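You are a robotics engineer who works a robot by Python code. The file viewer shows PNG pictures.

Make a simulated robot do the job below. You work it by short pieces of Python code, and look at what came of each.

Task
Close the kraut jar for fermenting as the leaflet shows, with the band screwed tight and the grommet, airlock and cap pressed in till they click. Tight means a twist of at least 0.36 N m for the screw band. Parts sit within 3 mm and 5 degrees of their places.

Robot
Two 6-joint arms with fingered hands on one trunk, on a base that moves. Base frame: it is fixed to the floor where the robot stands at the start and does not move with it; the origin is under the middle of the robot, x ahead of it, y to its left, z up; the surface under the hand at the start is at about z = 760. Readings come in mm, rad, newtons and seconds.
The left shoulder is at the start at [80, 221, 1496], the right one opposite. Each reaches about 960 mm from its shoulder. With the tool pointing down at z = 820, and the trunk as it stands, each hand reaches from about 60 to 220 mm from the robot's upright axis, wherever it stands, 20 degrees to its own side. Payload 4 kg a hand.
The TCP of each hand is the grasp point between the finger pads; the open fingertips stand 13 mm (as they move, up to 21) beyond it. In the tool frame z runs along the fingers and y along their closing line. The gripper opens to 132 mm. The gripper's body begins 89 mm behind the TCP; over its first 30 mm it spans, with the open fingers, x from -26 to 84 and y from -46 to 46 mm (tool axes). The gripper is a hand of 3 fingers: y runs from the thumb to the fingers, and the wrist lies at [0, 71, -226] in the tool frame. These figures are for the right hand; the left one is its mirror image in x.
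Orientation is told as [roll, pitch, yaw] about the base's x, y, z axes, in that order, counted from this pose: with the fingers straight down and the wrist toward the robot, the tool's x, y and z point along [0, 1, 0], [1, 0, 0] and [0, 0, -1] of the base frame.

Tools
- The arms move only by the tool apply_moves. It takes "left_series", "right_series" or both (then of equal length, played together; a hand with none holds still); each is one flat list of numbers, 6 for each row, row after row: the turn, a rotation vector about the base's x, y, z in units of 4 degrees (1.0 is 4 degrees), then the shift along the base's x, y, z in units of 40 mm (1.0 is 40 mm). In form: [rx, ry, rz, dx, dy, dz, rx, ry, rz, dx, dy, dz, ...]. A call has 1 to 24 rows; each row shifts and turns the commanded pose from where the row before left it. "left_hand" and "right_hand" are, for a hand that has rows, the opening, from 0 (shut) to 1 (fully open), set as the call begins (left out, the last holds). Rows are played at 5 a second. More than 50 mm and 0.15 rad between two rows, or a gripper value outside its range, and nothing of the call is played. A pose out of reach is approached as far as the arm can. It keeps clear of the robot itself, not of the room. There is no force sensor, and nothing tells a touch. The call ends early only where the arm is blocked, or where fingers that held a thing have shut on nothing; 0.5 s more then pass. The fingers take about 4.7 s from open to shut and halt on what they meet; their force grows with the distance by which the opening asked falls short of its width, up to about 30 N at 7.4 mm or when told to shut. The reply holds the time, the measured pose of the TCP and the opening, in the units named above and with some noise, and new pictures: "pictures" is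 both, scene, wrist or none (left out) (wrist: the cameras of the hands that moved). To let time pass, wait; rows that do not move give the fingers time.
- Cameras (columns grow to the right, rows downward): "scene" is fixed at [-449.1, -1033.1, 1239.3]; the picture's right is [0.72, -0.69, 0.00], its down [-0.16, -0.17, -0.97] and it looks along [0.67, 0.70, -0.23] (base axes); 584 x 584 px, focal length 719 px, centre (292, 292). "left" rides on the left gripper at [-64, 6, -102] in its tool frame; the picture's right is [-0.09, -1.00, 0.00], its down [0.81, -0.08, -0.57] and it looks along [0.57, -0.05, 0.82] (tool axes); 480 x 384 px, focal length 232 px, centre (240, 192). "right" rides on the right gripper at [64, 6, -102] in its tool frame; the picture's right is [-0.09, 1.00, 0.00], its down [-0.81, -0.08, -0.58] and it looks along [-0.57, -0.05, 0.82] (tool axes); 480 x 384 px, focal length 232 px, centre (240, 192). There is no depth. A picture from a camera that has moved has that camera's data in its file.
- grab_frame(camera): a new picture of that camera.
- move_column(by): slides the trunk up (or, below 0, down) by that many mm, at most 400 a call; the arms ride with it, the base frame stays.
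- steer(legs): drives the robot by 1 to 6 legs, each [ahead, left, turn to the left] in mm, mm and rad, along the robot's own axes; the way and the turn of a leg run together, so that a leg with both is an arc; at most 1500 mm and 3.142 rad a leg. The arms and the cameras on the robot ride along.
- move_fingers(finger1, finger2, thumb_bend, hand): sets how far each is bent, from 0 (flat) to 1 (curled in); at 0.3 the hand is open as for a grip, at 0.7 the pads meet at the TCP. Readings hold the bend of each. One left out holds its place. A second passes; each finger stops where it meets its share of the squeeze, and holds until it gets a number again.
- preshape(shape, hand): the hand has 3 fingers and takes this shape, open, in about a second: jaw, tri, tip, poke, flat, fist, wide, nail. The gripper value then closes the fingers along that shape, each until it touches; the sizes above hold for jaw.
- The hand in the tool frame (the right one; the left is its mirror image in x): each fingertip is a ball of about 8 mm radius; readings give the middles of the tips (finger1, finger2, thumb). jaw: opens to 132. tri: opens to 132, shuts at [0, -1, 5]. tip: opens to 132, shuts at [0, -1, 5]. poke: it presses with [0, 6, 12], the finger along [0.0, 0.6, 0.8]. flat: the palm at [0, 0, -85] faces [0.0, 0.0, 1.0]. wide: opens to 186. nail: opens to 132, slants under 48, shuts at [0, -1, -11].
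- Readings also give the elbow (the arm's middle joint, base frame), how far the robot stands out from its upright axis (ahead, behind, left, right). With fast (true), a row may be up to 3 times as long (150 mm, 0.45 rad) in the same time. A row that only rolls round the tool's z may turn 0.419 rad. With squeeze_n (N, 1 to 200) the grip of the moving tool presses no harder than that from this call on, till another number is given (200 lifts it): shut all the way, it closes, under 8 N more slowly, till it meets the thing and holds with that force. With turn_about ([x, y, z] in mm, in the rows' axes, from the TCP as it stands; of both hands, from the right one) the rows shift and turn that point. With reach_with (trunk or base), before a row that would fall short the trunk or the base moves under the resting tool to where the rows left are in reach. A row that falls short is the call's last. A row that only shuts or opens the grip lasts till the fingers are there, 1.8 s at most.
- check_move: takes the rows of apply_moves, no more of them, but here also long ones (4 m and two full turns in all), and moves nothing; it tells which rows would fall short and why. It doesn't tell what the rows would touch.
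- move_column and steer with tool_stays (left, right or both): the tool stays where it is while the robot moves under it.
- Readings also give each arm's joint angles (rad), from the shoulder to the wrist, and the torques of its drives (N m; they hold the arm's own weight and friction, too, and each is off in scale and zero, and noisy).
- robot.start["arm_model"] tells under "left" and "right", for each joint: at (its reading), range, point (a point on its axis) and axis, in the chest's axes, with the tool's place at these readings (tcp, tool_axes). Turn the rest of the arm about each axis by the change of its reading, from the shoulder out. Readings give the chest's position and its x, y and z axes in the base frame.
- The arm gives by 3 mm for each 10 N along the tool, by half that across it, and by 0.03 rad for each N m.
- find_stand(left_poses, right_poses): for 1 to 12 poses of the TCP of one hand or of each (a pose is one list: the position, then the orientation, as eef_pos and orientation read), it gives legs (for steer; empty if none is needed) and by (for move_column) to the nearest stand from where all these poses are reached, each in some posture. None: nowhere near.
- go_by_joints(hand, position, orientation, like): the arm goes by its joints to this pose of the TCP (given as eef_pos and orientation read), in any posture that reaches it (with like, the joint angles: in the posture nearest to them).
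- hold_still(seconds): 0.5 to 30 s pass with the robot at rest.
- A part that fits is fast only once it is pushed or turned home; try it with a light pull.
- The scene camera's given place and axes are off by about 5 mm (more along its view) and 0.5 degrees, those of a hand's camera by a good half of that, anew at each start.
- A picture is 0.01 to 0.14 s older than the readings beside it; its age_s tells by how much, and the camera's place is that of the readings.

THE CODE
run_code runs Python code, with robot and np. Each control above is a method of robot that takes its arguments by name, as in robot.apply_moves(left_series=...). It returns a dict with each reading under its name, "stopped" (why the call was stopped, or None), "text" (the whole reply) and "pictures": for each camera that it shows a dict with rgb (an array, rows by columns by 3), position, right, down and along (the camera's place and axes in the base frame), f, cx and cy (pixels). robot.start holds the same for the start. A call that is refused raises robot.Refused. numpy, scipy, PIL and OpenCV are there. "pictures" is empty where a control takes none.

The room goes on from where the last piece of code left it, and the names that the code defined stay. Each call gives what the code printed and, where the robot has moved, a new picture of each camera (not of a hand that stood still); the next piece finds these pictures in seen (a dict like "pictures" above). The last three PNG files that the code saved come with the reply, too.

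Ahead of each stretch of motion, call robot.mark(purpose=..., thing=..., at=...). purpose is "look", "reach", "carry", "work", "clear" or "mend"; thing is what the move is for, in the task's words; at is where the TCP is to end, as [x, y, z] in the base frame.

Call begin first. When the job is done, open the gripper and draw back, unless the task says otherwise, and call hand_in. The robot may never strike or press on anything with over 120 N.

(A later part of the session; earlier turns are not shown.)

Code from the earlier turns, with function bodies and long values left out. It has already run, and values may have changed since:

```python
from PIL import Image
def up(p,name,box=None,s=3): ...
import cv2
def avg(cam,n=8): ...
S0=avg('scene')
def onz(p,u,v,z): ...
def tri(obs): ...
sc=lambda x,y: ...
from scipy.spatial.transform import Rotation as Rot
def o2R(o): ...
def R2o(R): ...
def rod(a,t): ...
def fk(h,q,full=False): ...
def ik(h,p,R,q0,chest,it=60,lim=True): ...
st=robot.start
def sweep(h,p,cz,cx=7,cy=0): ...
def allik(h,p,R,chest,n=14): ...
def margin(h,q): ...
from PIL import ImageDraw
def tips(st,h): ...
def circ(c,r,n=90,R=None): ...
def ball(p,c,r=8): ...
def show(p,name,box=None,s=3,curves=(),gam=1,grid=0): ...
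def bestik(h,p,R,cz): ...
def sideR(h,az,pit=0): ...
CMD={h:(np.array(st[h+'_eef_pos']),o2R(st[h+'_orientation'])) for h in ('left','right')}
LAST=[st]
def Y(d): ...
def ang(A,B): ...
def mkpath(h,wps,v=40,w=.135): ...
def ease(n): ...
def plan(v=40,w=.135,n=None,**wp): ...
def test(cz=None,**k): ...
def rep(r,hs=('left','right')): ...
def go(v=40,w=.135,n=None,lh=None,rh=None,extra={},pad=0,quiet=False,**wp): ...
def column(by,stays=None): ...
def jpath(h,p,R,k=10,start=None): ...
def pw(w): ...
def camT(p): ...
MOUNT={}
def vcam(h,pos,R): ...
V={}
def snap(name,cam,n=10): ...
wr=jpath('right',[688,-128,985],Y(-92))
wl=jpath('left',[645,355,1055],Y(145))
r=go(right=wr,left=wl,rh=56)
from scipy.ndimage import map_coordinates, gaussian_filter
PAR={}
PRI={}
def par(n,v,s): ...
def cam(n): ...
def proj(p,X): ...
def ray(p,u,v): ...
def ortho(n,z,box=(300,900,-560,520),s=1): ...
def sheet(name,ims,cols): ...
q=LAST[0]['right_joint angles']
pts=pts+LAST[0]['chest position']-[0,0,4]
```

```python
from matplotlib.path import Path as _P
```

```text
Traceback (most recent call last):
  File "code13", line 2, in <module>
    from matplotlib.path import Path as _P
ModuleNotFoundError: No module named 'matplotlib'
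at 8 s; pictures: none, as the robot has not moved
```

```python
CUR={}
def hull(uv):
    i=cv2.convexHull(uv.astype(np.float32),returnPoints=False)[:,0]; h=uv[i]; return np.r_[h,h[:1]]
def defrev(name,deps,fn):
    # fn() -> list of (centre, r[, R]); outline of them all
    CUR[name]=(deps,lambda p: hull(proj(p,np.concatenate([circ(c[0],c[1],72,*c[2:]) for c in fn()]))))
def matpts():
    x0,x1,y0,y1,z,th,t=PAR['mat']; P=np.array([[x0,y0],[x1,y0],[x1,y1],[x0,y1]])-[550,70]
    P=P@np.array([[1,th],[-th,1]])+[550,70]; return P,z,t
def matedge(i):
    def f(p):
        P,z,t=matpts(); a,b=P[i],P[(i+1)%4]; nrm=np.array([(b-a)[1],-(b-a)[0]])
        zz=z-t if (p['position'][:2]-a)@nrm>0 else z
        s=np.linspace(.02,.98,40)[:,None]; X=np.c_[a+(b-a)*s,np.full(40,zz)]
        X=X[((X-p['position'])@p['along'])>40]
        return proj(p,X)
    return f
par('mat',[365,729,-195,345,766,0,5],[20,20,20,20,10,.02,3])
for i in range(4): CUR['mat%d'%i]=(['mat'],matedge(i))
ZM=lambda: PAR['mat'][4]
def cyl(n,x,y,r,z0,z1,sz0=2):
    par(n,[x,y,r,z0,z1],[15,15,5,sz0,6])
    defrev(n,[n,'mat'],lambda: [([*PAR[n][:2],ZM()+PAR[n][3]],PAR[n][2]),([*PAR[n][:2],ZM()+PAR[n][4]],PAR[n][2])])
cyl('weight',684,-130,35,1,13); cyl('float',571,-168,11,0,34,.3); cyl('band',443,-108,46,0,22,.3); cyl('gask',441,45,41,3,8)
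cyl('lid',432,140,41,8,10,6); cyl('cap',441,303,21,2,12,4); cyl('grom',396,212,11,8,15,5)
def sdist(pl,uv):
    a=pl[:-1];d=np.diff(pl,axis=0);L2=(d*d).sum(1)+1e-12
    w=uv[:,None]-a; t=np.clip((w*d).sum(2)/L2,0,1); e=w-t[...,None]*d; D=(e*e).sum(2); j=D.argmin(1); k=np.arange(len(uv))
    return (w[k,j,0]*d[j,1]-w[k,j,1]*d[j,0])/np.sqrt(L2[j])
MASK={}
FO=[[(0,384),(0,255),(50,225),(68,175),(95,166),(120,185),(112,280),(132,384)],[(342,384),(364,250),(355,180),(368,130),(395,118),(450,140),(480,170),(480,384)]]
FOL=[[(480-u,v-3 if v<380 else v) for u,v in P] for P in FO]
F56=[[(0,384),(5,255),(70,222),(110,195),(165,160),(190,180),(150,240),(115,280),(132,384)],[(342,384),(358,275),(318,228),(284,195),(286,140),(310,126),(385,140),(480,190),(480,384)]]
for n in('R0','R1'): MASK[n]=FO
for n in('L0','L2','L3'): MASK[n]=FOL
for n in('R2','R3'): MASK[n]=F56
def inpoly(P,uv): 
    P=np.float32(P); return np.array([cv2.pointPolygonTest(P,(float(u),float(v)),False)>=0 for u,v in uv],bool)
OBS={}
def detect(n,cn,rad=3,step=2.,thr=6,excl=(),incl=None,sig=.35):
    p=cam(n); pl=CUR[cn][1](p)
    if len(pl)<2: return 0
    s=np.r_[0,np.cumsum(np.linalg.norm(np.diff(pl,axis=0),axis=1))]; t=np.arange(.5,s[-1]-.5,step)
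    f=lambda t: np.c_[np.interp(t,s,pl[:,0]),np.interp(t,s,pl[:,1])]
    c=f(t); T=f(t+.5)-f(t-.5); T/=np.linalg.norm(T,axis=1)[:,None]+1e-9; N=np.c_[T[:,1],-T[:,0]]
    H,W=p['rgb'].shape[:2]; ok=(c[:,0]>rad+1)&(c[:,0]<W-rad-1)&(c[:,1]>rad+1)&(c[:,1]<H-rad-1); c,N,T=c[ok],N[ok],T[ok]
    ok=np.ones(len(c),bool)
    for P in list(MASK.get(n,[]))+list(excl): ok&=~inpoly(P,c)
    if incl is not None: ok&=np.any([inpoly(P,c) for P in incl],0)
    c,N,T=c[ok],N[ok],T[ok]
    if len(c)<3: OBS.pop((n,cn),None); return 0
    o=np.arange(-rad-1,rad+1.01,.1); prof=0
    for k in(-.7,0,.7):
        X=c[:,None]+N[:,None]*o[None,:,None]+k*T[:,None]-.5
        prof=prof+np.stack([map_coordinates(p['rgb'][...,i].astype(float),[X[...,1],X[...,0]],order=3,mode='nearest') for i in range(3)],-1)/3
    g=np.linalg.norm(prof[:,20:]-prof[:,:-20],axis=2)/2; j=g.argmax(1); ok=(j>0)&(j<g.shape[1]-1)&(g.max(1)>thr)
    uv=(c+N*o[10:-10][j][:,None])[ok]
    if len(uv)>=3: OBS[(n,cn)]=(uv,sig*max(1,np.sqrt(len(uv)/12)),dict(step=step,thr=thr,excl=excl,incl=incl,sig=sig))
    else: OBS.pop((n,cn),None)
    return len(uv)
PTS={}
def blocks(keys=None):
    B=[]
    def cd(n): 
        cam(n); c=V[n]['cam']; return ['m_'+c,'k_'+c]+(['v_'+n] if c!='scene' else [])
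    for (n,cn),(uv,sg,_) in OBS.items():
        B.append(((n,cn),cd(n)+CUR[cn][0],(lambda n=n,cn=cn,uv=uv: sdist(CUR[cn][1](cam(n)),uv)),sg))
    for (n,cn),(deps,fn,uv,sg) in PTS.items():
        B.append(((n,cn),cd(n)+deps,(lambda n=n,fn=fn,uv=uv: (proj(cam(n),fn())-uv).ravel()),sg))
    return [b for b in B if keys is None or keys(b[0])]
SD={}
def solve(it=6,free=None,keys=None,c=.5,verbose=False):
    B=blocks(keys); names=[n for n in PAR if (free is None or n in free) and any(n in b[1] for b in B)]
    B=[b for b in B if any(n in names for n in b[1])]
    off=dict(zip(names,np.r_[0,np.cumsum([len(PAR[n]) for n in names])])); N=sum(len(PAR[n]) for n in names)
    for k in range(it):
        A=np.zeros((N,N));g=np.zeros(N); cc=c*max(1,2**(it-3-k))
        for n in names:
            i=off[n]+np.arange(len(PAR[n])); A[i,i]+=1/PRI[n][1]**2; g[i]+=(PAR[n]-PRI[n][0])/PRI[n][1]**2
        for key,deps,fn,sg in B:
            r=fn(); J=[];I=[]
            for n in dict.fromkeys(deps):
                if n not in off: continue
                for j in range(len(PAR[n])):
                    h=min(.02,PRI[n][1][j]*.02); PAR[n][j]+=h; J.append((fn()-r)/h); PAR[n][j]-=h; I.append(off[n]+j)
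            J=np.array(J).T; w=1/(1+(r/cc)**2)/sg**2
            A[np.ix_(I,I)]+=J.T@(J*w[:,None]); g[I]+=J.T@(w*r)
        d=-np.linalg.solve(A,g)
        for n in names: PAR[n]+=d[off[n]:off[n]+len(PAR[n])]
    sd=np.sqrt(np.diag(np.linalg.inv(A)))
    for n in names: SD[n]=sd[off[n]:off[n]+len(PAR[n])]
    if verbose: print('; '.join('%s/%s %d %.2f %.2f'%(*key,len(r),np.median(r),np.median(np.abs(r))) for key,deps,fn,sg in B for r in [fn()]))
def pp(*ns):
    for n in ns:
        k=np.array([1,1,1,1e3,1e3,1e3]) if n[:2] in('m_','v_') else 1e3 if n[:2]=='k_' else 1
        print(n,PAR[n]*k,'+-',SD.get(n,0)*k)
def redetect(rad=1.5,keys=None):
    for (n,cn),(uv,sg,kw) in list(OBS.items()):
        if kw is not None and (keys is None or keys((n,cn))): detect(n,cn,rad,**kw)
def view(n,name='t.png',box=None,s=3,cs=None,gam=1,grid=10,pts=True,extra=()):
    p=cam(n); show(p,name,box,s,extra,gam,grid); im=Image.open(name); d=ImageDraw.Draw(im); o=np.array(box[:2] if box else (0,0))
    for cn in (cs if cs is not None else [k[1] for k in OBS if k[0]==n]):
        pl=(CUR[cn][1](p)-o)*s
        if len(pl)>1: d.line([tuple(x) for x in np.clip(pl,-1e4,1e4)],fill='cyan',width=1)
        if pts and (n,cn) in OBS:
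            for u,v in (OBS[(n,cn)][0]-o)*s: d.ellipse([u-1.2,v-1.2,u+1.2,v+1.2],fill='yellow')
    im.save(name); return im
PTS[('S0','tips')]=([],lambda: np.r_[tips(st,'left'),tips(st,'right')],proj(S0,np.r_[tips(st,'left'),tips(st,'right')])+[.45,.4],.6)
todo={'R0':['mat0','mat1','weight','float','band','gask'],'R1':['mat0','mat1','weight','float'],'R2':['mat0','mat1','mat3','weight','float','band','gask'],'R3':['mat0','mat1','mat3','weight','float','band','gask'],
'L0':['mat1','mat2'],'L2':['mat1','mat2','mat3','weight','float','lid','cap','band'],'L3':['mat1','mat2','lid','cap'],'S0':['mat1','mat2','float','band','gask','lid','cap','grom']}
for rad in (5,3,2):
    for n,cs in todo.items():
        for cn in cs: detect(n,cn,rad,step=5 if cn[:3]=='mat' else 2)
    solve(5,verbose=rad==2)
pp('m_right','m_left','m_scene','k_right','k_left','mat','weight','float','band','gask','lid','cap','grom',*['v_'+n for n in todo if n[0]!='S'])
view('S0','a.png',(125,240,405,410),5);view('R3','b.png',None,3);view('L2','c.png',(100,40,400,320),4)
```

```text
R0/mat0 33 -0.01 0.21; R0/mat1 28 -0.08 0.15; R0/weight 69 -0.14 0.17; R0/float 31 -0.01 0.18; R0/band 81 -0.26 0.38; R0/gask 46 -0.11 0.21; R1/mat0 33 0.01 0.10; R1/mat1 28 -0.09 0.19; R1/weight 74 -0.07 0.15; R1/float 33 0.09 0.20; R2/mat0 28 -0.05 0.10; R2/mat1 57 0.00 0.10; R2/mat3 28 -0.18 0.62; R2/weight 82 0.10 0.22; R2/float 35 0.02 0.12; R2/band 61 -0.19 0.31; R2/gask 40 0.35 0.66; R3/mat0 30 0.00 0.11; R3/mat1 61 0.11 0.19; R3/mat3 35 0.02 0.19; R3/weight 123 0.03 0.20; R3/float 38 0.05 0.20; R3/band 76 0.25 0.41; R3/gask 56 0.54 0.66; L0/mat1 34 -0.01 0.10; L0/mat2 21 -0.00 0.20; L2/mat1 38 -0.02 0.50; L2/mat2 40 -0.01 0.19; L2/mat3 30 0.01 0.25; L2/weight 38 0.01 0.12; L2/float 22 -0.19 0.34; L2/lid 52 0.01 0.09; L2/cap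 37 0.20 0.41; L2/band 39 -0.08 0.20; L3/mat1 28 -0.04 0.23; L3/mat2 43 0.08 0.25; L3/lid 59 0.00 0.10; L3/cap 44 0.24 0.55; S0/mat1 27 0.13 0.21; S0/mat2 16 -0.05 0.29; S0/float 27 -0.35 0.35; S0/band 55 0.50 0.50; S0/gask 38 -0.18 0.21; S0/lid 44 -0.09 0.11; S0/cap 22 -0.31 0.31; S0/grom 12 0.04 0.18; S0/tips 12 0.32 0.32
m_right [ 1.66 -0.22  4.47  1.82  3.03 -2.07] +- [0.57 0.75 0.94 1.45 1.62 1.35]
m_left [-0.62  0.36  4.92 -1.06  4.41 -1.99] +- [0.94 0.97 1.19 1.98 2.04 1.64]
m_scene [-4.64  1.29  8.39  2.62  1.61  4.82] +- [2.98 1.86 3.32 1.15 1.88 1.12]
k_right [ 3.61 -5.03] +- [2.18 1.52]
k_left [1.92 0.6 ] +- [2.31 3.53]
mat [ 372.47  730.25 -196.1   341.96  770.39    0.      1.96] +- [0.81 0.32 0.52 0.61 0.85 0.   2.25]
weight [ 686.94 -129.88   34.78    2.19   11.64] +- [0.42 0.41 0.15 0.65 0.62]
float [ 577.39 -168.47   11.36    0.57   33.93] +- [0.5  0.47 0.1  0.25 0.4 ]
band [ 447.68 -113.13   42.67   -0.44   12.92] +- [0.65 0.54 0.24 0.26 0.47]
gask [444.74  33.01  34.71   3.78   6.27] +- [0.68 0.63 0.32 0.42 0.48]
lid [431.55 137.7   41.44   7.44   8.71] +- [0.66 0.68 0.3  0.46 0.46]
cap [447.15 304.67  22.28  10.45  11.98] +- [0.78 0.72 0.27 0.56 0.54]
grom [400.34 218.3   11.94   6.54  21.36] +- [5.55 8.09 0.39 3.   2.9 ]
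v_R0 [-0.02 -0.07  0.15 -0.02  0.44  0.55] +- [0.32 0.32 0.3  0.88 0.87 0.79]
v_R1 [-0.03  0.02 -0.13  0.12 -0.06 -0.09] +- [0.3  0.3  0.31 0.83 0.83 0.83]
v_R2 [-0.36  0.5   0.14  1.31  1.48  0.1 ] +- [0.28 0.29 0.28 0.85 0.8  0.72]
v_R3 [ 0.36 -0.6  -0.24 -1.86 -1.4  -0.42] +- [0.28 0.29 0.29 0.85 0.83 0.72]
v_L0 [ 0.03  0.07  0.04  0.28 -0.16  0.1 ] +- [0.34 0.35 0.35 0.98 0.97 0.91]
v_L2 [ 0.08 -0.16 -0.06 -0.37 -0.2   0.16] +- [0.31 0.31 0.31 0.85 0.83 0.81]
v_L3 [-0.04  0.14 -0.03  0.42 -0.15  0.05] +- [0.31 0.3  0.31 0.88 0.87 0.83]
at 8 s; pictures: a.png, b.png, c.png
```

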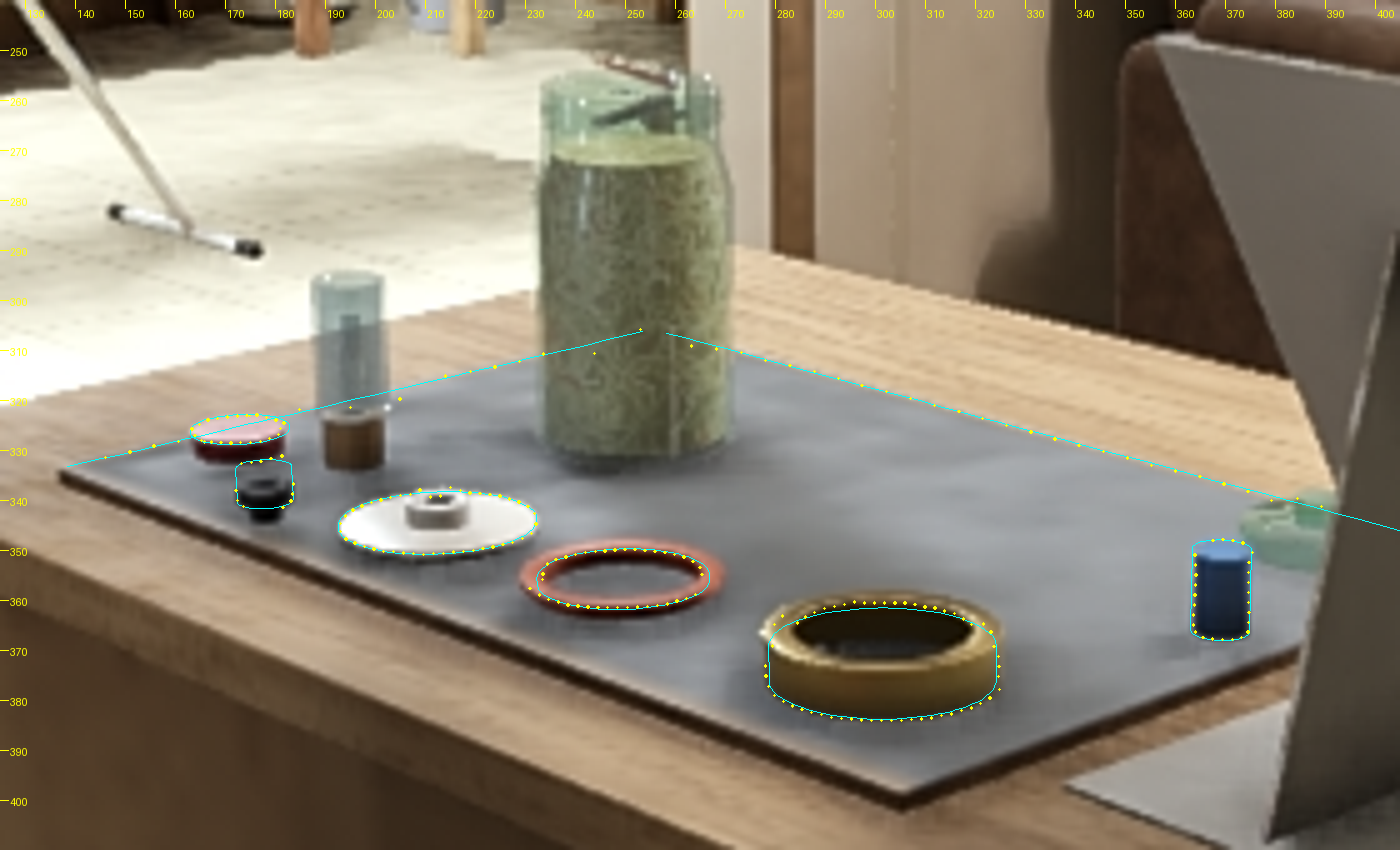

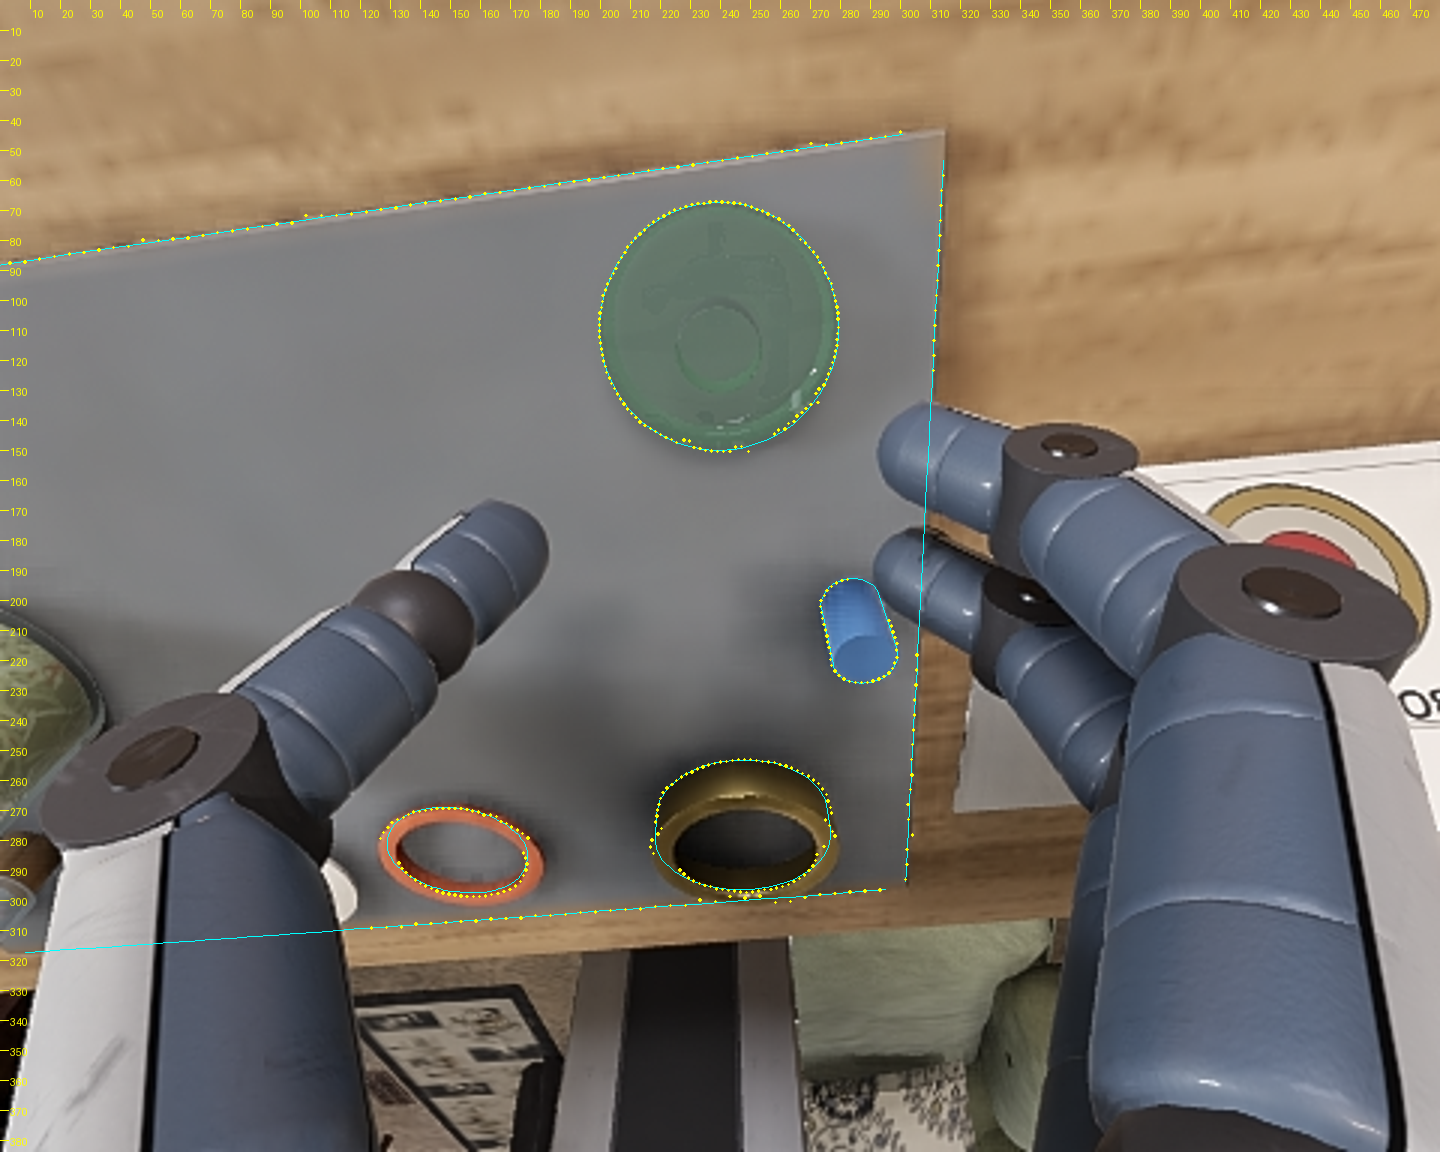

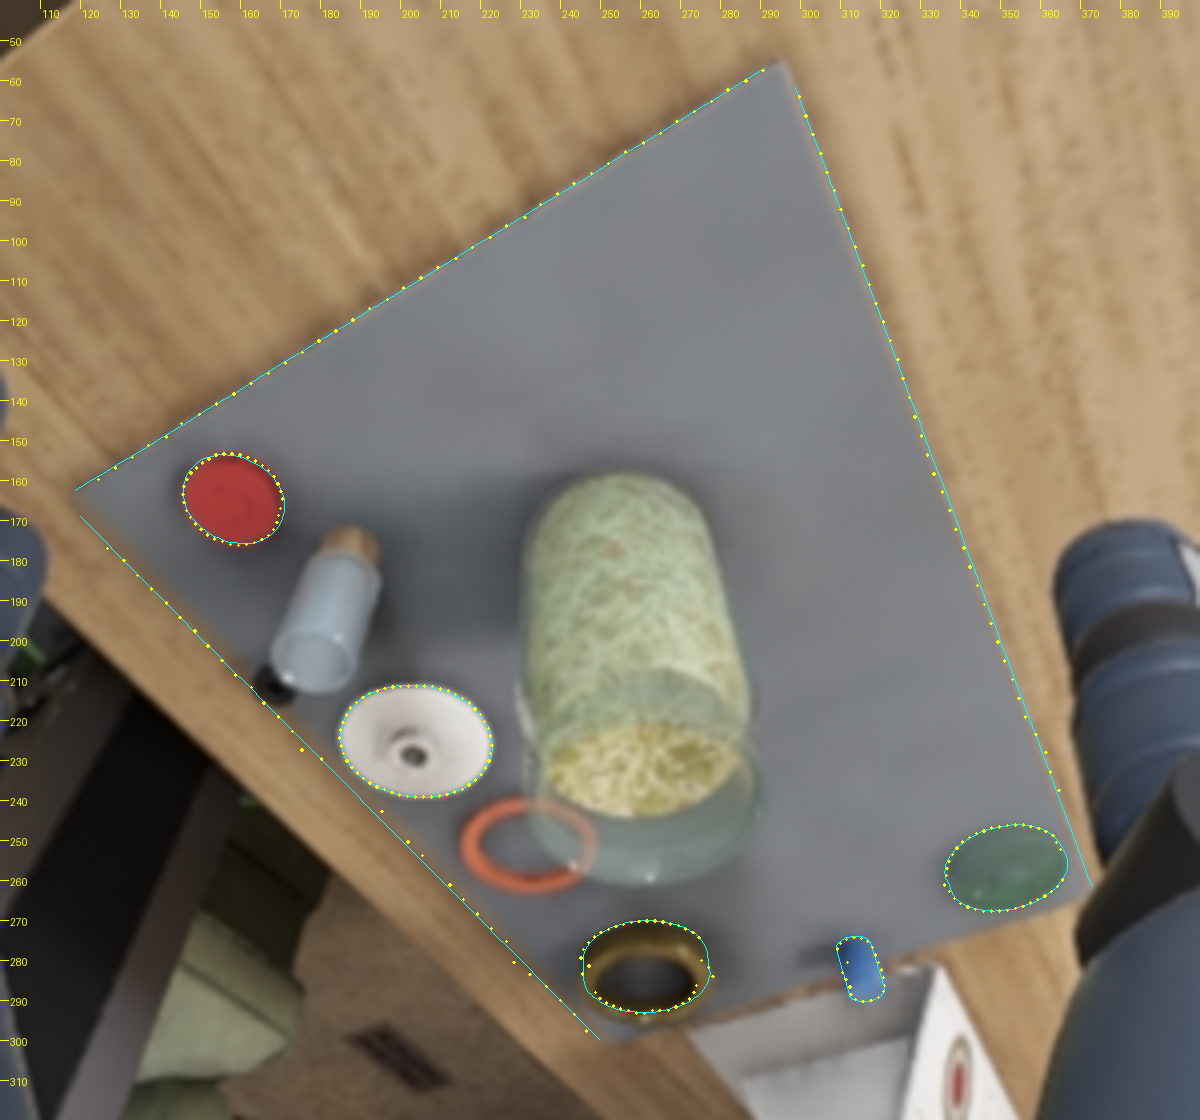

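```python
def detect(n,cn,rad=3,step=2.,thr=5,excl=(),incl=None,sig=.35,col=None,mask=True):
    p=cam(n); pl=CUR[cn][1](p)
    if len(pl)<2: return 0
    s=np.r_[0,np.cumsum(np.linalg.norm(np.diff(pl,axis=0),axis=1))]; t=np.arange(.5,min(s[-1],5000)-.5,step)
    f=lambda t: np.c_[np.interp(t,s,pl[:,0]),np.interp(t,s,pl[:,1])]
    c=f(t); T=f(t+.5)-f(t-.5); T/=np.linalg.norm(T,axis=1)[:,None]+1e-9; N=np.c_[T[:,1],-T[:,0]]
    if ((c-c.mean(0))*N).sum()<0: N=-N
    H,W=p['rgb'].shape[:2]; ok=(c[:,0]>rad+1)&(c[:,0]<W-rad-1)&(c[:,1]>rad+1)&(c[:,1]<H-rad-1); c,N,T=c[ok],N[ok],T[ok]
    ok=np.ones(len(c),bool)
    for P in (list(MASK.get(n,[])) if mask else [])+list(excl): ok&=~inpoly(P,c)
    if incl is not None: ok&=np.any([inpoly(P,c) for P in incl],0)
    c,N,T=c[ok],N[ok],T[ok]
    if len(c)<3: OBS.pop((n,cn),None); return 0
    if 'spl' not in V[n]:
        from scipy.ndimage import spline_filter
        V[n]['spl']=[spline_filter(p['rgb'][...,i].astype(float)) for i in range(3)]
    o=np.arange(-rad-1,rad+1.01,.05); prof=0
    for k in(-.7,0,.7):
        X=c[:,None]+N[:,None]*o[None,:,None]+k*T[:,None]-.5
        prof=prof+np.stack([map_coordinates(V[n]['spl'][i],[X[...,1],X[...,0]],order=3,mode='mirror',prefilter=False) for i in range(3)],-1)/3
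    if col is None: g=np.linalg.norm(prof[:,40:]-prof[:,:-40],axis=2)/2
    else:
        a=col(prof) if callable(col) else prof@(np.array(col)/np.linalg.norm(col)); g=(a[:,:-40]-a[:,40:])/2
    j=g.argmax(1); ok=(j>0)&(j<g.shape[1]-1)&(g.max(1)>thr)
    uv=(c+N*o[20:-20][j][:,None])[ok]
    if len(uv)>=3: OBS[(n,cn)]=(uv,sig*max(1,np.sqrt(len(uv)/12)),dict(step=step,thr=thr,excl=excl,incl=incl,sig=sig,col=col,mask=mask))
    else: OBS.pop((n,cn),None)
    return len(uv)
def bx(a,b,c,d): return [(a,b),(c,b),(c,d),(a,d)]
RED=(2,-1,-1);YEL=(1,.5,-1.5);GRN=(-1,1.3,-.3);BLU=(-1,0,1);WHT=(1,1,1);BLK=(-1,-1,-1)
cyl('band',446,-113,46,0,22,.5); cyl('gask',443,34,40.5,3,7); cyl('cap',447,304,22,2,12,4); cyl('grom',393,210,12,8,14,3)
for k in list(OBS):
    if k[1]=='grom': del OBS[k]
par('tipv',[8,0,0],[1,.7,.7])
def addtips(n,boxes):
    h=V[n]['cam']; s=V[n]['st']
    for i,b in enumerate(boxes):
        if b is None: continue
        def f(p,i=i):
            t=np.array(s[h+'_fingertips'][i])+[0,PAR['tipv'][1]*(1 if i<2 else -1),PAR['tipv'][2]]
            X=np.array(s[h+'_eef_pos'])+o2R(s[h+'_orientation'])@t; v=PAR['v_'+n]; c=V[n]['position']
            X=c+v[:3]+Rot.from_rotvec(v[3:]).apply(X-c)
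            return hull(proj(p,ball(p,X,PAR['tipv'][0])))
        CUR['tip%s%d'%(n,i)]=(['tipv'],f); detect(n,'tip%s%d'%(n,i),3,incl=[b],mask=False,sig=.8)
for rad in (3,2):
    for n,cs in todo.items():
        for cn in cs:
            if cn in('band','gask','cap','weight','float'): detect(n,cn,rad,col={'band':YEL,'gask':RED,'cap':RED,'weight':GRN,'float':BLU}[cn],thr=3)
    solve(4)
addtips('R3',[bx(285,130,310,168),bx(285,172,305,205),bx(160,160,190,200)])
addtips('R0',[bx(360,120,396,158),bx(355,165,378,195),bx(92,165,120,198)])
addtips('L3',[bx(78,115,110,155),bx(95,160,120,192),bx(355,165,385,195)])
ims=[view('R3',box=(140,120,340,230),s=7),view('R0',box=(70,150,140,220),s=8),view('R0',box=(350,120,420,210),s=8),view('L3',box=(55,110,125,200),s=8),view('L3',box=(350,150,420,220),s=8)]
ims[0].save('a.png'); sheet('b.png',ims[1:],2)
pp('m_right','m_left','m_scene','k_right','k_left','mat','weight')
solve(4,verbose=True)
pp('m_right','m_left','m_scene','k_right','k_left','tipv','mat','weight','float','band','gask','lid','cap',*['v_'+n for n in todo if n[0]!='S'])
for n in ('R0','R1','R2','R3'):
    s=V[n]['st'];R=o2R(s['right_orientation']); print(R.T@(V[n]['position']-s['right_eef_pos']),R.T@V[n]['along']*1000)
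view('S0','c.png',(125,240,405,410),5)
```

```text
m_right [ 2.02 -2.61  4.91 -4.16  2.71 -1.58] +- [0.54 0.74 0.94 1.36 1.58 1.33]
m_left [-0.72  0.77  4.91 -0.81  4.73 -2.25] +- [0.93 0.95 1.17 1.95 2.04 1.62]
m_scene [-4.43  5.27  8.96  5.49  1.24  4.54] +- [2.89 1.72 3.18 1.05 1.82 1.12]
k_right [ 4.21 -1.14] +- [2.15 1.56]
k_left [1.99 0.4 ] +- [2.29 3.53]
mat [ 373.33  730.16 -195.92  341.8   771.47    0.      2.52] +- [0.79 0.32 0.51 0.61 0.89 0.   2.14]
weight [ 687.18 -130.26   34.35    2.26    9.84] +- [0.41 0.4  0.14 0.65 0.6 ]
R0/mat0 33 0.11 0.16; R0/mat1 28 -0.03 0.15; R0/weight 71 -0.03 0.07; R0/float 31 -0.00 0.09; R0/band 93 0.07 0.14; R0/gask 61 -0.02 0.05; R1/mat0 33 0.02 0.12; R1/mat1 28 -0.18 0.18; R1/weight 79 -0.01 0.10; R1/float 32 0.14 0.19; R2/mat0 28 -0.09 0.17; R2/mat1 57 0.04 0.15; R2/mat3 28 -0.02 0.77; R2/weight 93 -0.00 0.09; R2/float 35 -0.05 0.10; R2/band 71 -0.01 0.11; R2/gask 47 0.00 0.09; R3/mat0 30 -0.00 0.09; R3/mat1 61 0.07 0.13; R3/mat3 35 -0.05 0.20; R3/weight 126 0.05 0.08; R3/float 38 -0.00 0.11; R3/band 76 0.07 0.18; R3/gask 70 -0.05 0.15; L0/mat1 34 0.01 0.11; L0/mat2 21 0.01 0.20; L2/mat1 38 -0.02 0.51; L2/mat2 40 -0.04 0.17; L2/mat3 30 -0.00 0.26; L2/weight 37 -0.06 0.17; L2/float 22 -0.09 0.18; L2/lid 52 -0.01 0.08; L2/cap 37 0.06 0.12; L2/band 48 -0.35 0.35; L3/mat1 28 0.02 0.17; L3/mat2 43 0.06 0.24; L3/lid 59 0.01 0.10; L3/cap 45 0.03 0.11; S0/mat1 27 0.20 0.32; S0/mat2 16 0.01 0.36; S0/float 24 -0.16 0.16; S0/band 62 0.04 0.10; S0/gask 46 0.05 0.15; S0/lid 44 -0.07 0.10; S0/cap 15 -0.03 0.08; R3/tipR30 17 -0.21 1.21; R3/tipR31 14 0.44 1.67; R3/tipR32 26 -1.23 1.72; R0/tipR00 24 -0.23 0.29; R0/tipR01 16 1.24 1.24; R0/tipR02 17 1.45 1.45; L3/tipL30 27 -0.20 0.40; L3/tipL31 19 0.23 0.57; L3/tipL32 19 0.09 0.34; S0/tips 12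 0.63 0.63
m_right [ 1.66 -2.54  4.31 -4.11  3.26 -1.56] +- [0.26 0.38 0.66 1.19 1.31 1.02]
m_left [-0.23  0.68  5.51 -1.34  3.93 -2.48] +- [0.29 0.4  0.64 1.49 1.47 1.07]
m_scene [-4.47  4.91 10.26  5.44  1.29  4.45] +- [2.72 1.69 2.88 1.05 1.73 1.09]
k_right [ 5.04 -0.93] +- [1.86 1.52]
k_left [ 1.11 -0.07] +- [1.9  3.39]
tipv [8.11 0.38 0.29] +- [0.17 0.31 0.54]
mat [ 373.54  730.15 -195.72  341.52  771.85    0.      2.86] +- [0.75 0.27 0.39 0.48 0.76 0.   1.96]
weight [ 687.23 -130.04   34.36    2.21    9.77] +- [0.31 0.31 0.13 0.62 0.57]
float [ 578.08 -168.48   11.25    0.31   32.89] +- [0.39 0.35 0.09 0.26 0.38]
band [ 447.04 -113.94   44.07   -0.04   18.66] +- [0.55 0.39 0.18 0.33 0.39]
gask [442.55  30.8   40.21   4.53   8.38] +- [0.57 0.48 0.25 0.39 0.41]
lid [431.92 137.66  41.32   6.57   8.05] +- [0.59 0.53 0.29 0.45 0.45]
cap [445.51 303.36  20.75   2.16  11.47] +- [0.63 0.52 0.22 0.43 0.74]
v_R0 [ 0.07 -0.05  0.06 -0.23 -0.03  0.28] +- [0.29 0.3  0.29 0.83 0.82 0.75]
v_R1 [-0.05 -0.02 -0.26  0.16 -0.1   0.39] +- [0.28 0.29 0.31 0.82 0.8  0.83]
v_R2 [-0.28  0.53  0.01  1.09  0.85  0.07] +- [0.27 0.28 0.28 0.83 0.78 0.7 ]
v_R3 [ 0.16 -0.73  0.02 -1.33 -0.52 -0.43] +- [0.26 0.27 0.28 0.83 0.81 0.68]
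v_L0 [ 0.08  0.09  0.06  0.34 -0.31  0.17] +- [0.32 0.33 0.35 0.91 0.91 0.89]
v_L2 [ 0.09 -0.15 -0.12 -0.28 -0.39  0.29] +- [0.31 0.31 0.31 0.83 0.83 0.76]
v_L3 [-0.    0.2   0.07  0.45 -0.05  0.14] +- [0.3  0.3  0.3  0.87 0.84 0.81]
[  63.69    5.76 -101.28] [-571.13  -54.14  819.08]
[  63.31    5.62 -101.89] [-572.27  -56.12  818.14]
[  64.11    7.55 -101.7 ] [-571.31  -56.06  818.7 ]
[  62.74    4.1  -103.8 ] [-575.51  -54.78  815.95]
at 8 s; pictures: a.png, b.png, c.png
```

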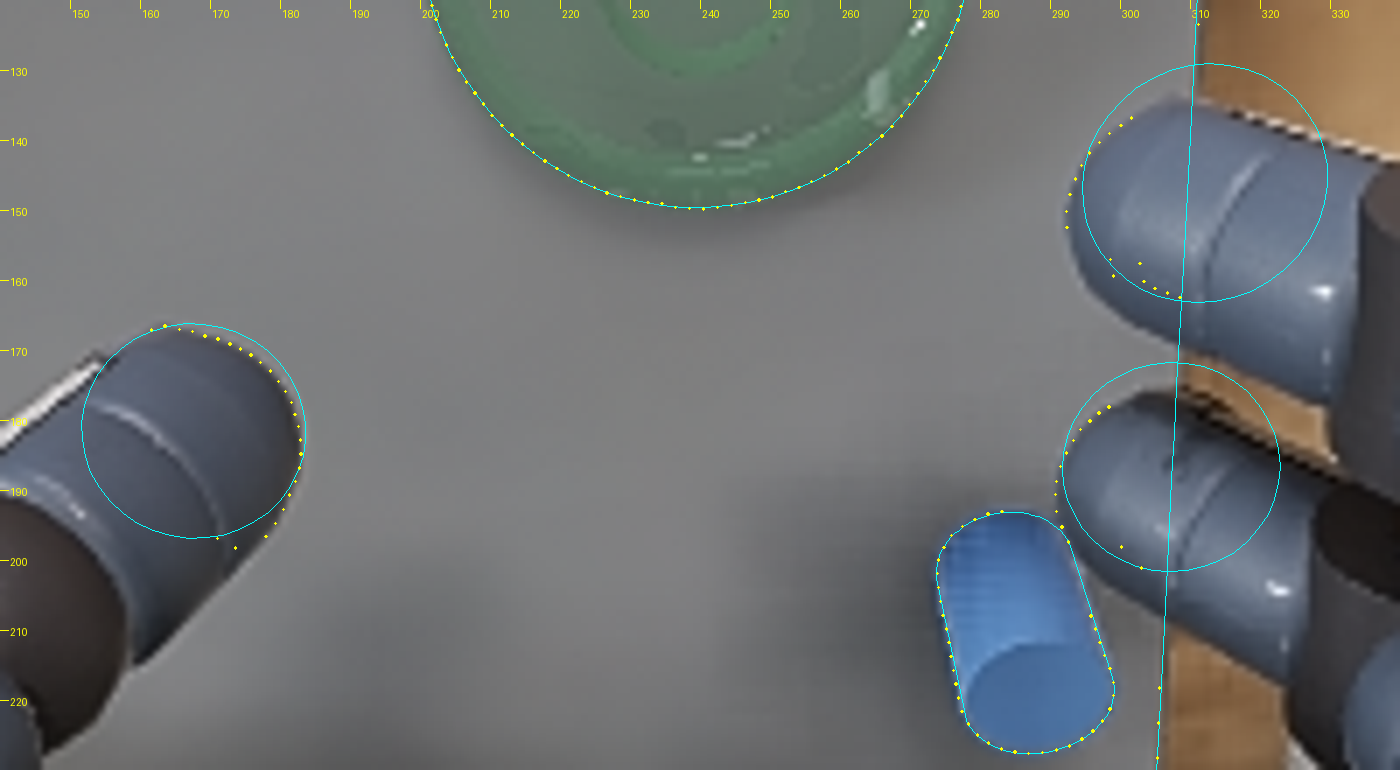

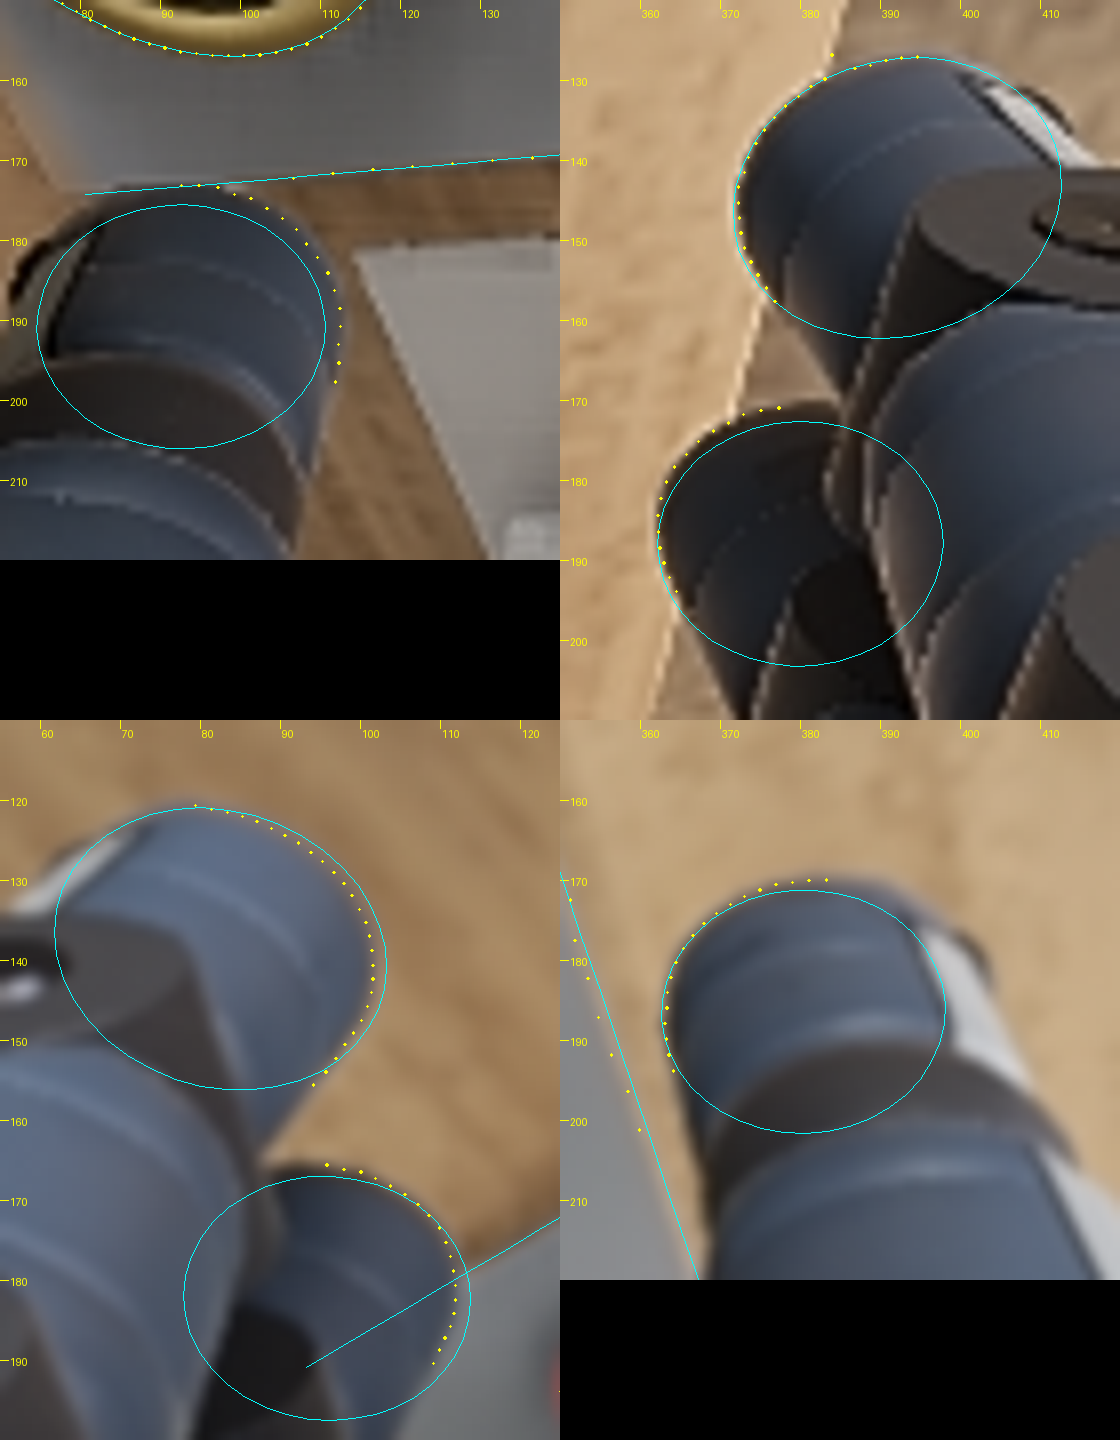

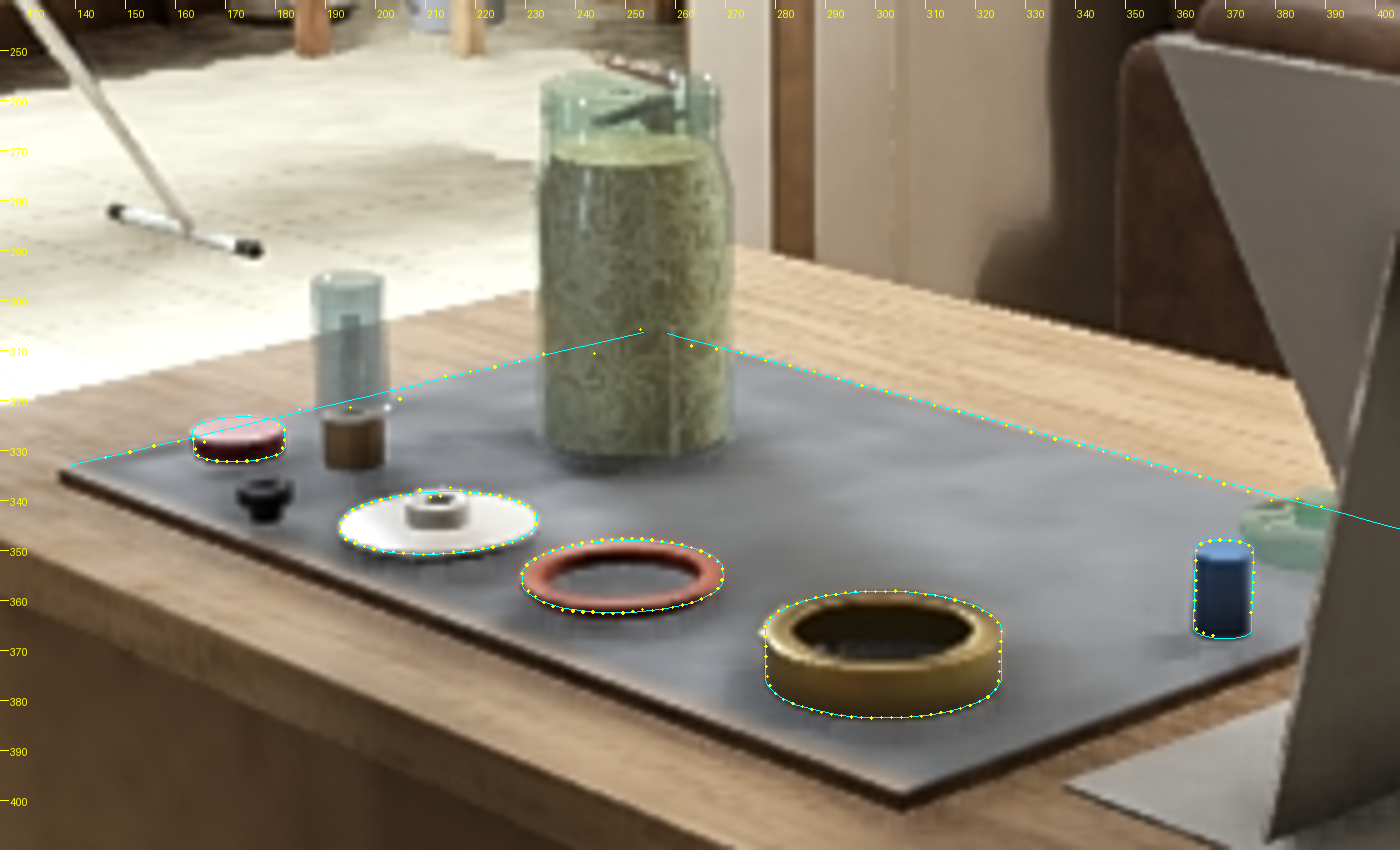

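```python
import time
for h,n in(('right','R3'),('left','L3')):
    f=robot.grab_frame(camera=h); p=f['pictures'][h]; print(f['text'][:200],p['position'],p['along']*1e3,V[n]['position'],V[n]['along']*1e3,seen[h]['position'])
def avg(cam,n=10):
    fr=[]
    for i in range(80):
        f=robot.grab_frame(camera=cam)['pictures'][cam]
        if fr and np.abs(f['position']-fr[0]['position']).max()>.11: fr=[]
        fr.append(f)
        if len(fr)>=n: break
    p=dict(fr[-1]); p['rgb']=np.clip(np.mean([f['rgb'].astype(float) for f in fr],0)+.5,0,255).astype(np.uint8); p['n']=(len(fr),i)
    return p
a=np.arctan2(6,64);b=np.arcsin(.5748)
al=np.array([-np.sin(b)*np.cos(a),-np.sin(b)*np.sin(a),np.cos(b)]); rt=np.array([-np.sin(a),np.cos(a),0])
MOUNT['right']=(np.array([64,6,-102.]),np.c_[rt,np.cross(al,rt),al])
al2=al*[-1,1,1]; rt2=rt*[1,-1,1]
MOUNT['left']=(np.array([-64,6,-102.]),np.c_[rt2,np.cross(al2,rt2),al2]); print(MOUNT)
def toolof(p,h):
    R=Rot.from_matrix(camT(p)).as_matrix()@MOUNT[h][1].T; return p['position']-R@MOUNT[h][0],R
def tool(n):
    cam(n); h=V[n]['cam']; v=PAR['v_'+n]; R=Rot.from_rotvec(v[3:]).as_matrix()@V[n]['C']@MOUNT[h][1].T
    return V[n]['position']+v[:3]-R@MOUNT[h][0],R
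def now(h):
    p,R=toolof(avg(h,3),h); print(' ',h,'tool by camera',p,np.degrees(R2o(R)),'minus cmd',p-CMD[h][0],np.degrees(Rot.from_matrix(R@CMD[h][1].T).as_rotvec())); return p,R
now('right');now('left')
for n in('R3','L3'): snap(n,V[n]['cam']); print(V[n]['n'])
for n in('R1','R2','L2'): PRI['v_'+n]=(np.zeros(6),np.array([.8]*3+[.0015]*3))
def addtips(n,boxes,rad=3):
    h=V[n]['cam']; s=V[n]['st']
    for i,b in enumerate(boxes):
        if b is None: continue
        def f(p,i=i):
            t=np.array(s[h+'_fingertips'][i])+[0,PAR['tipv'][1]*(1 if i<2 else -1),PAR['tipv'][2]]; x,R=tool(n)
            return hull(proj(p,ball(p,x+R@t,PAR['tipv'][0])))
        CUR['tip%s%d'%(n,i)]=(['tipv'],f); detect(n,'tip%s%d'%(n,i),rad,incl=[b],mask=False,sig=1.2)
for k in [k for k in OBS if k[1][:3]=='tip']: del OBS[k]
redetect(2);solve(3)
addtips('R3',[bx(285,130,308,168),bx(285,172,303,200),bx(162,160,190,196)])
addtips('R0',[bx(360,120,396,158),bx(355,165,378,195),bx(92,165,120,198)])
addtips('L3',[bx(78,115,110,155),bx(95,160,120,192),bx(355,165,385,195)])
solve(5,verbose=True)
pp('m_right','m_left','m_scene','k_right','k_left','tipv','mat','weight','float','band','gask','lid','cap',*['v_'+n for n in todo if n[0]!='S'])
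sheet('a.png',[view('R3',box=(140,120,340,230),s=7),view('R3',box=(190,60,290,160),s=8,cs=[])],1)
sheet('b.png',[view('S0',box=(222,245,282,340),s=11,cs=[]),view('L2',box=(222,150,300,270),s=9,cs=[])],2)
sheet('c.png',[view('L3',box=(215,180,320,340),s=7,cs=[]),view('S0',box=(355,325,400,375),s=14,cs=[])],2)
```

```text
taken [ 748.5 -133.5  992.8] [-569.1   64.8 -819.7] [ 748.5 -133.5  992.8] [-569.1   64.8 -819.7] [ 748.5 -133.5  992.8]
taken [ 676.1  410.3 1063.5] [-286.4 -499.3 -817.8] [ 676.1  410.3 1063.5] [-286.4 -499.3 -817.8] [ 676.1  410.3 1063.5]
{'left': (array([ -64.,    6., -102.]), array([[-0.09,  0.81,  0.57],
       [-1.  , -0.08, -0.05],
       [ 0.  , -0.57,  0.82]])), 'right': (array([  64.,    6., -102.]), array([[-0.09, -0.81, -0.57],
       [ 1.  , -0.08, -0.05],
       [ 0.  , -0.57,  0.82]]))}
  right tool by camera [ 684.88 -126.31  890.64] [  0.12  -0.3  -91.55] minus cmd [-3.12  1.69  0.64] [-0.3  -0.11  0.45]
  left tool by camera [644.06 354.47 961.56] [  0.06  -0.09 144.94] minus cmd [-0.94 -0.53  1.56] [ 0.    0.11 -0.06]
(10, 9)
(10, 9)
R0/mat0 34 0.12 0.17; R0/mat1 29 -0.05 0.19; R0/weight 71 -0.00 0.09; R0/float 31 -0.02 0.11; R0/band 93 0.04 0.14; R0/gask 62 -0.02 0.04; R1/mat0 33 0.08 0.12; R1/mat1 28 -0.12 0.14; R1/weight 79 -0.02 0.10; R1/float 32 0.08 0.14; R2/mat0 28 -0.08 0.15; R2/mat1 57 0.05 0.15; R2/mat3 30 -0.04 0.62; R2/weight 93 0.02 0.07; R2/float 35 -0.04 0.06; R2/band 71 0.01 0.09; R2/gask 47 -0.05 0.08; R3/mat0 30 -0.02 0.10; R3/mat1 60 0.05 0.15; R3/mat3 34 -0.03 0.11; R3/weight 126 0.02 0.08; R3/float 38 0.01 0.09; R3/band 76 0.07 0.18; R3/gask 70 -0.04 0.14; L0/mat1 34 -0.00 0.08; L0/mat2 21 -0.03 0.18; L2/mat1 38 -0.01 0.49; L2/mat2 40 -0.04 0.17; L2/mat3 31 0.04 0.26; L2/weight 37 -0.02 0.16; L2/float 22 -0.09 0.21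; L2/lid 52 -0.01 0.09; L2/cap 37 0.05 0.11; L2/band 48 -0.32 0.32; L3/mat1 28 0.01 0.19; L3/mat2 43 0.04 0.25; L3/lid 59 0.05 0.10; L3/cap 44 0.02 0.08; S0/mat1 27 0.21 0.32; S0/mat2 15 0.04 0.34; S0/float 24 -0.19 0.19; S0/band 62 0.04 0.09; S0/gask 46 0.04 0.16; S0/lid 44 -0.06 0.10; S0/cap 15 0.00 0.05; R3/tipR30 23 0.19 0.22; R3/tipR31 16 -0.35 0.35; R3/tipR32 13 0.51 0.88; R0/tipR00 24 -0.46 0.46; R0/tipR01 16 0.72 0.72; R0/tipR02 17 0.26 0.35; L3/tipL30 18 -0.15 1.20; L3/tipL31 20 -0.23 0.30; L3/tipL32 19 0.09 0.23; S0/tips 12 0.51 0.51
m_right [ 0.91 -2.31  4.99 -3.    3.98 -0.16] +- [0.25 0.39 0.67 1.29 1.41 1.13]
m_left [ 0.4   0.33  5.93 -1.8   2.82 -2.33] +- [0.37 0.44 0.69 1.66 1.69 1.2 ]
m_scene [-6.3   4.26 13.78  5.13  2.37  4.31] +- [2.74 1.7  2.89 1.06 1.74 1.09]
k_right [ 3.28 -0.93] +- [1.95 1.53]
k_left [0.85 0.12] +- [2.07 3.41]
tipv [8.21 0.25 0.1 ] +- [0.27 0.36 0.55]
mat [ 374.1   729.98 -194.72  341.29  772.09    0.      3.11] +- [0.77 0.29 0.44 0.5  0.75 0.   1.99]
weight [ 687.03 -129.25   34.26    2.28    9.94] +- [0.34 0.35 0.13 0.63 0.57]
float [ 578.1  -167.54   11.22    0.34   32.94] +- [0.43 0.39 0.09 0.26 0.38]
band [ 447.43 -113.01   43.94    0.01   18.7 ] +- [0.57 0.43 0.18 0.33 0.39]
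gask [443.01  31.38  40.14   4.54   8.31] +- [0.59 0.5  0.25 0.39 0.41]
lid [432.39 137.9   41.28   6.59   8.04] +- [0.61 0.56 0.3  0.46 0.45]
cap [446.13 303.29  20.71   2.1   11.44] +- [0.65 0.54 0.22 0.43 0.74]
v_R0 [ 0.12  0.09 -0.09  0.2  -0.22  0.28] +- [0.3  0.31 0.3  0.87 0.85 0.77]
v_R1 [-0.18  0.12 -0.78  0.22  0.04  0.62] +- [0.49 0.52 0.55 1.28 1.25 1.09]
v_R2 [-0.65  1.11 -0.15  0.79  1.    0.22] +- [0.42 0.46 0.44 1.2  1.16 0.84]
v_R3 [ 0.01 -0.58  0.06 -0.73 -0.08 -0.39] +- [0.29 0.3  0.29 0.88 0.86 0.72]
v_L0 [ 0.1   0.09  0.06  0.32 -0.35  0.11] +- [0.33 0.33 0.35 0.92 0.93 0.9 ]
v_L2 [ 0.12 -0.38 -0.37 -0.37 -0.46  0.18] +- [0.55 0.52 0.53 1.17 1.19 0.97]
v_L3 [-0.03  0.1   0.04  0.26 -0.05  0.17] +- [0.32 0.32 0.32 0.92 0.89 0.84]
at 8 s; pictures: b.png, t.png, c.png
```

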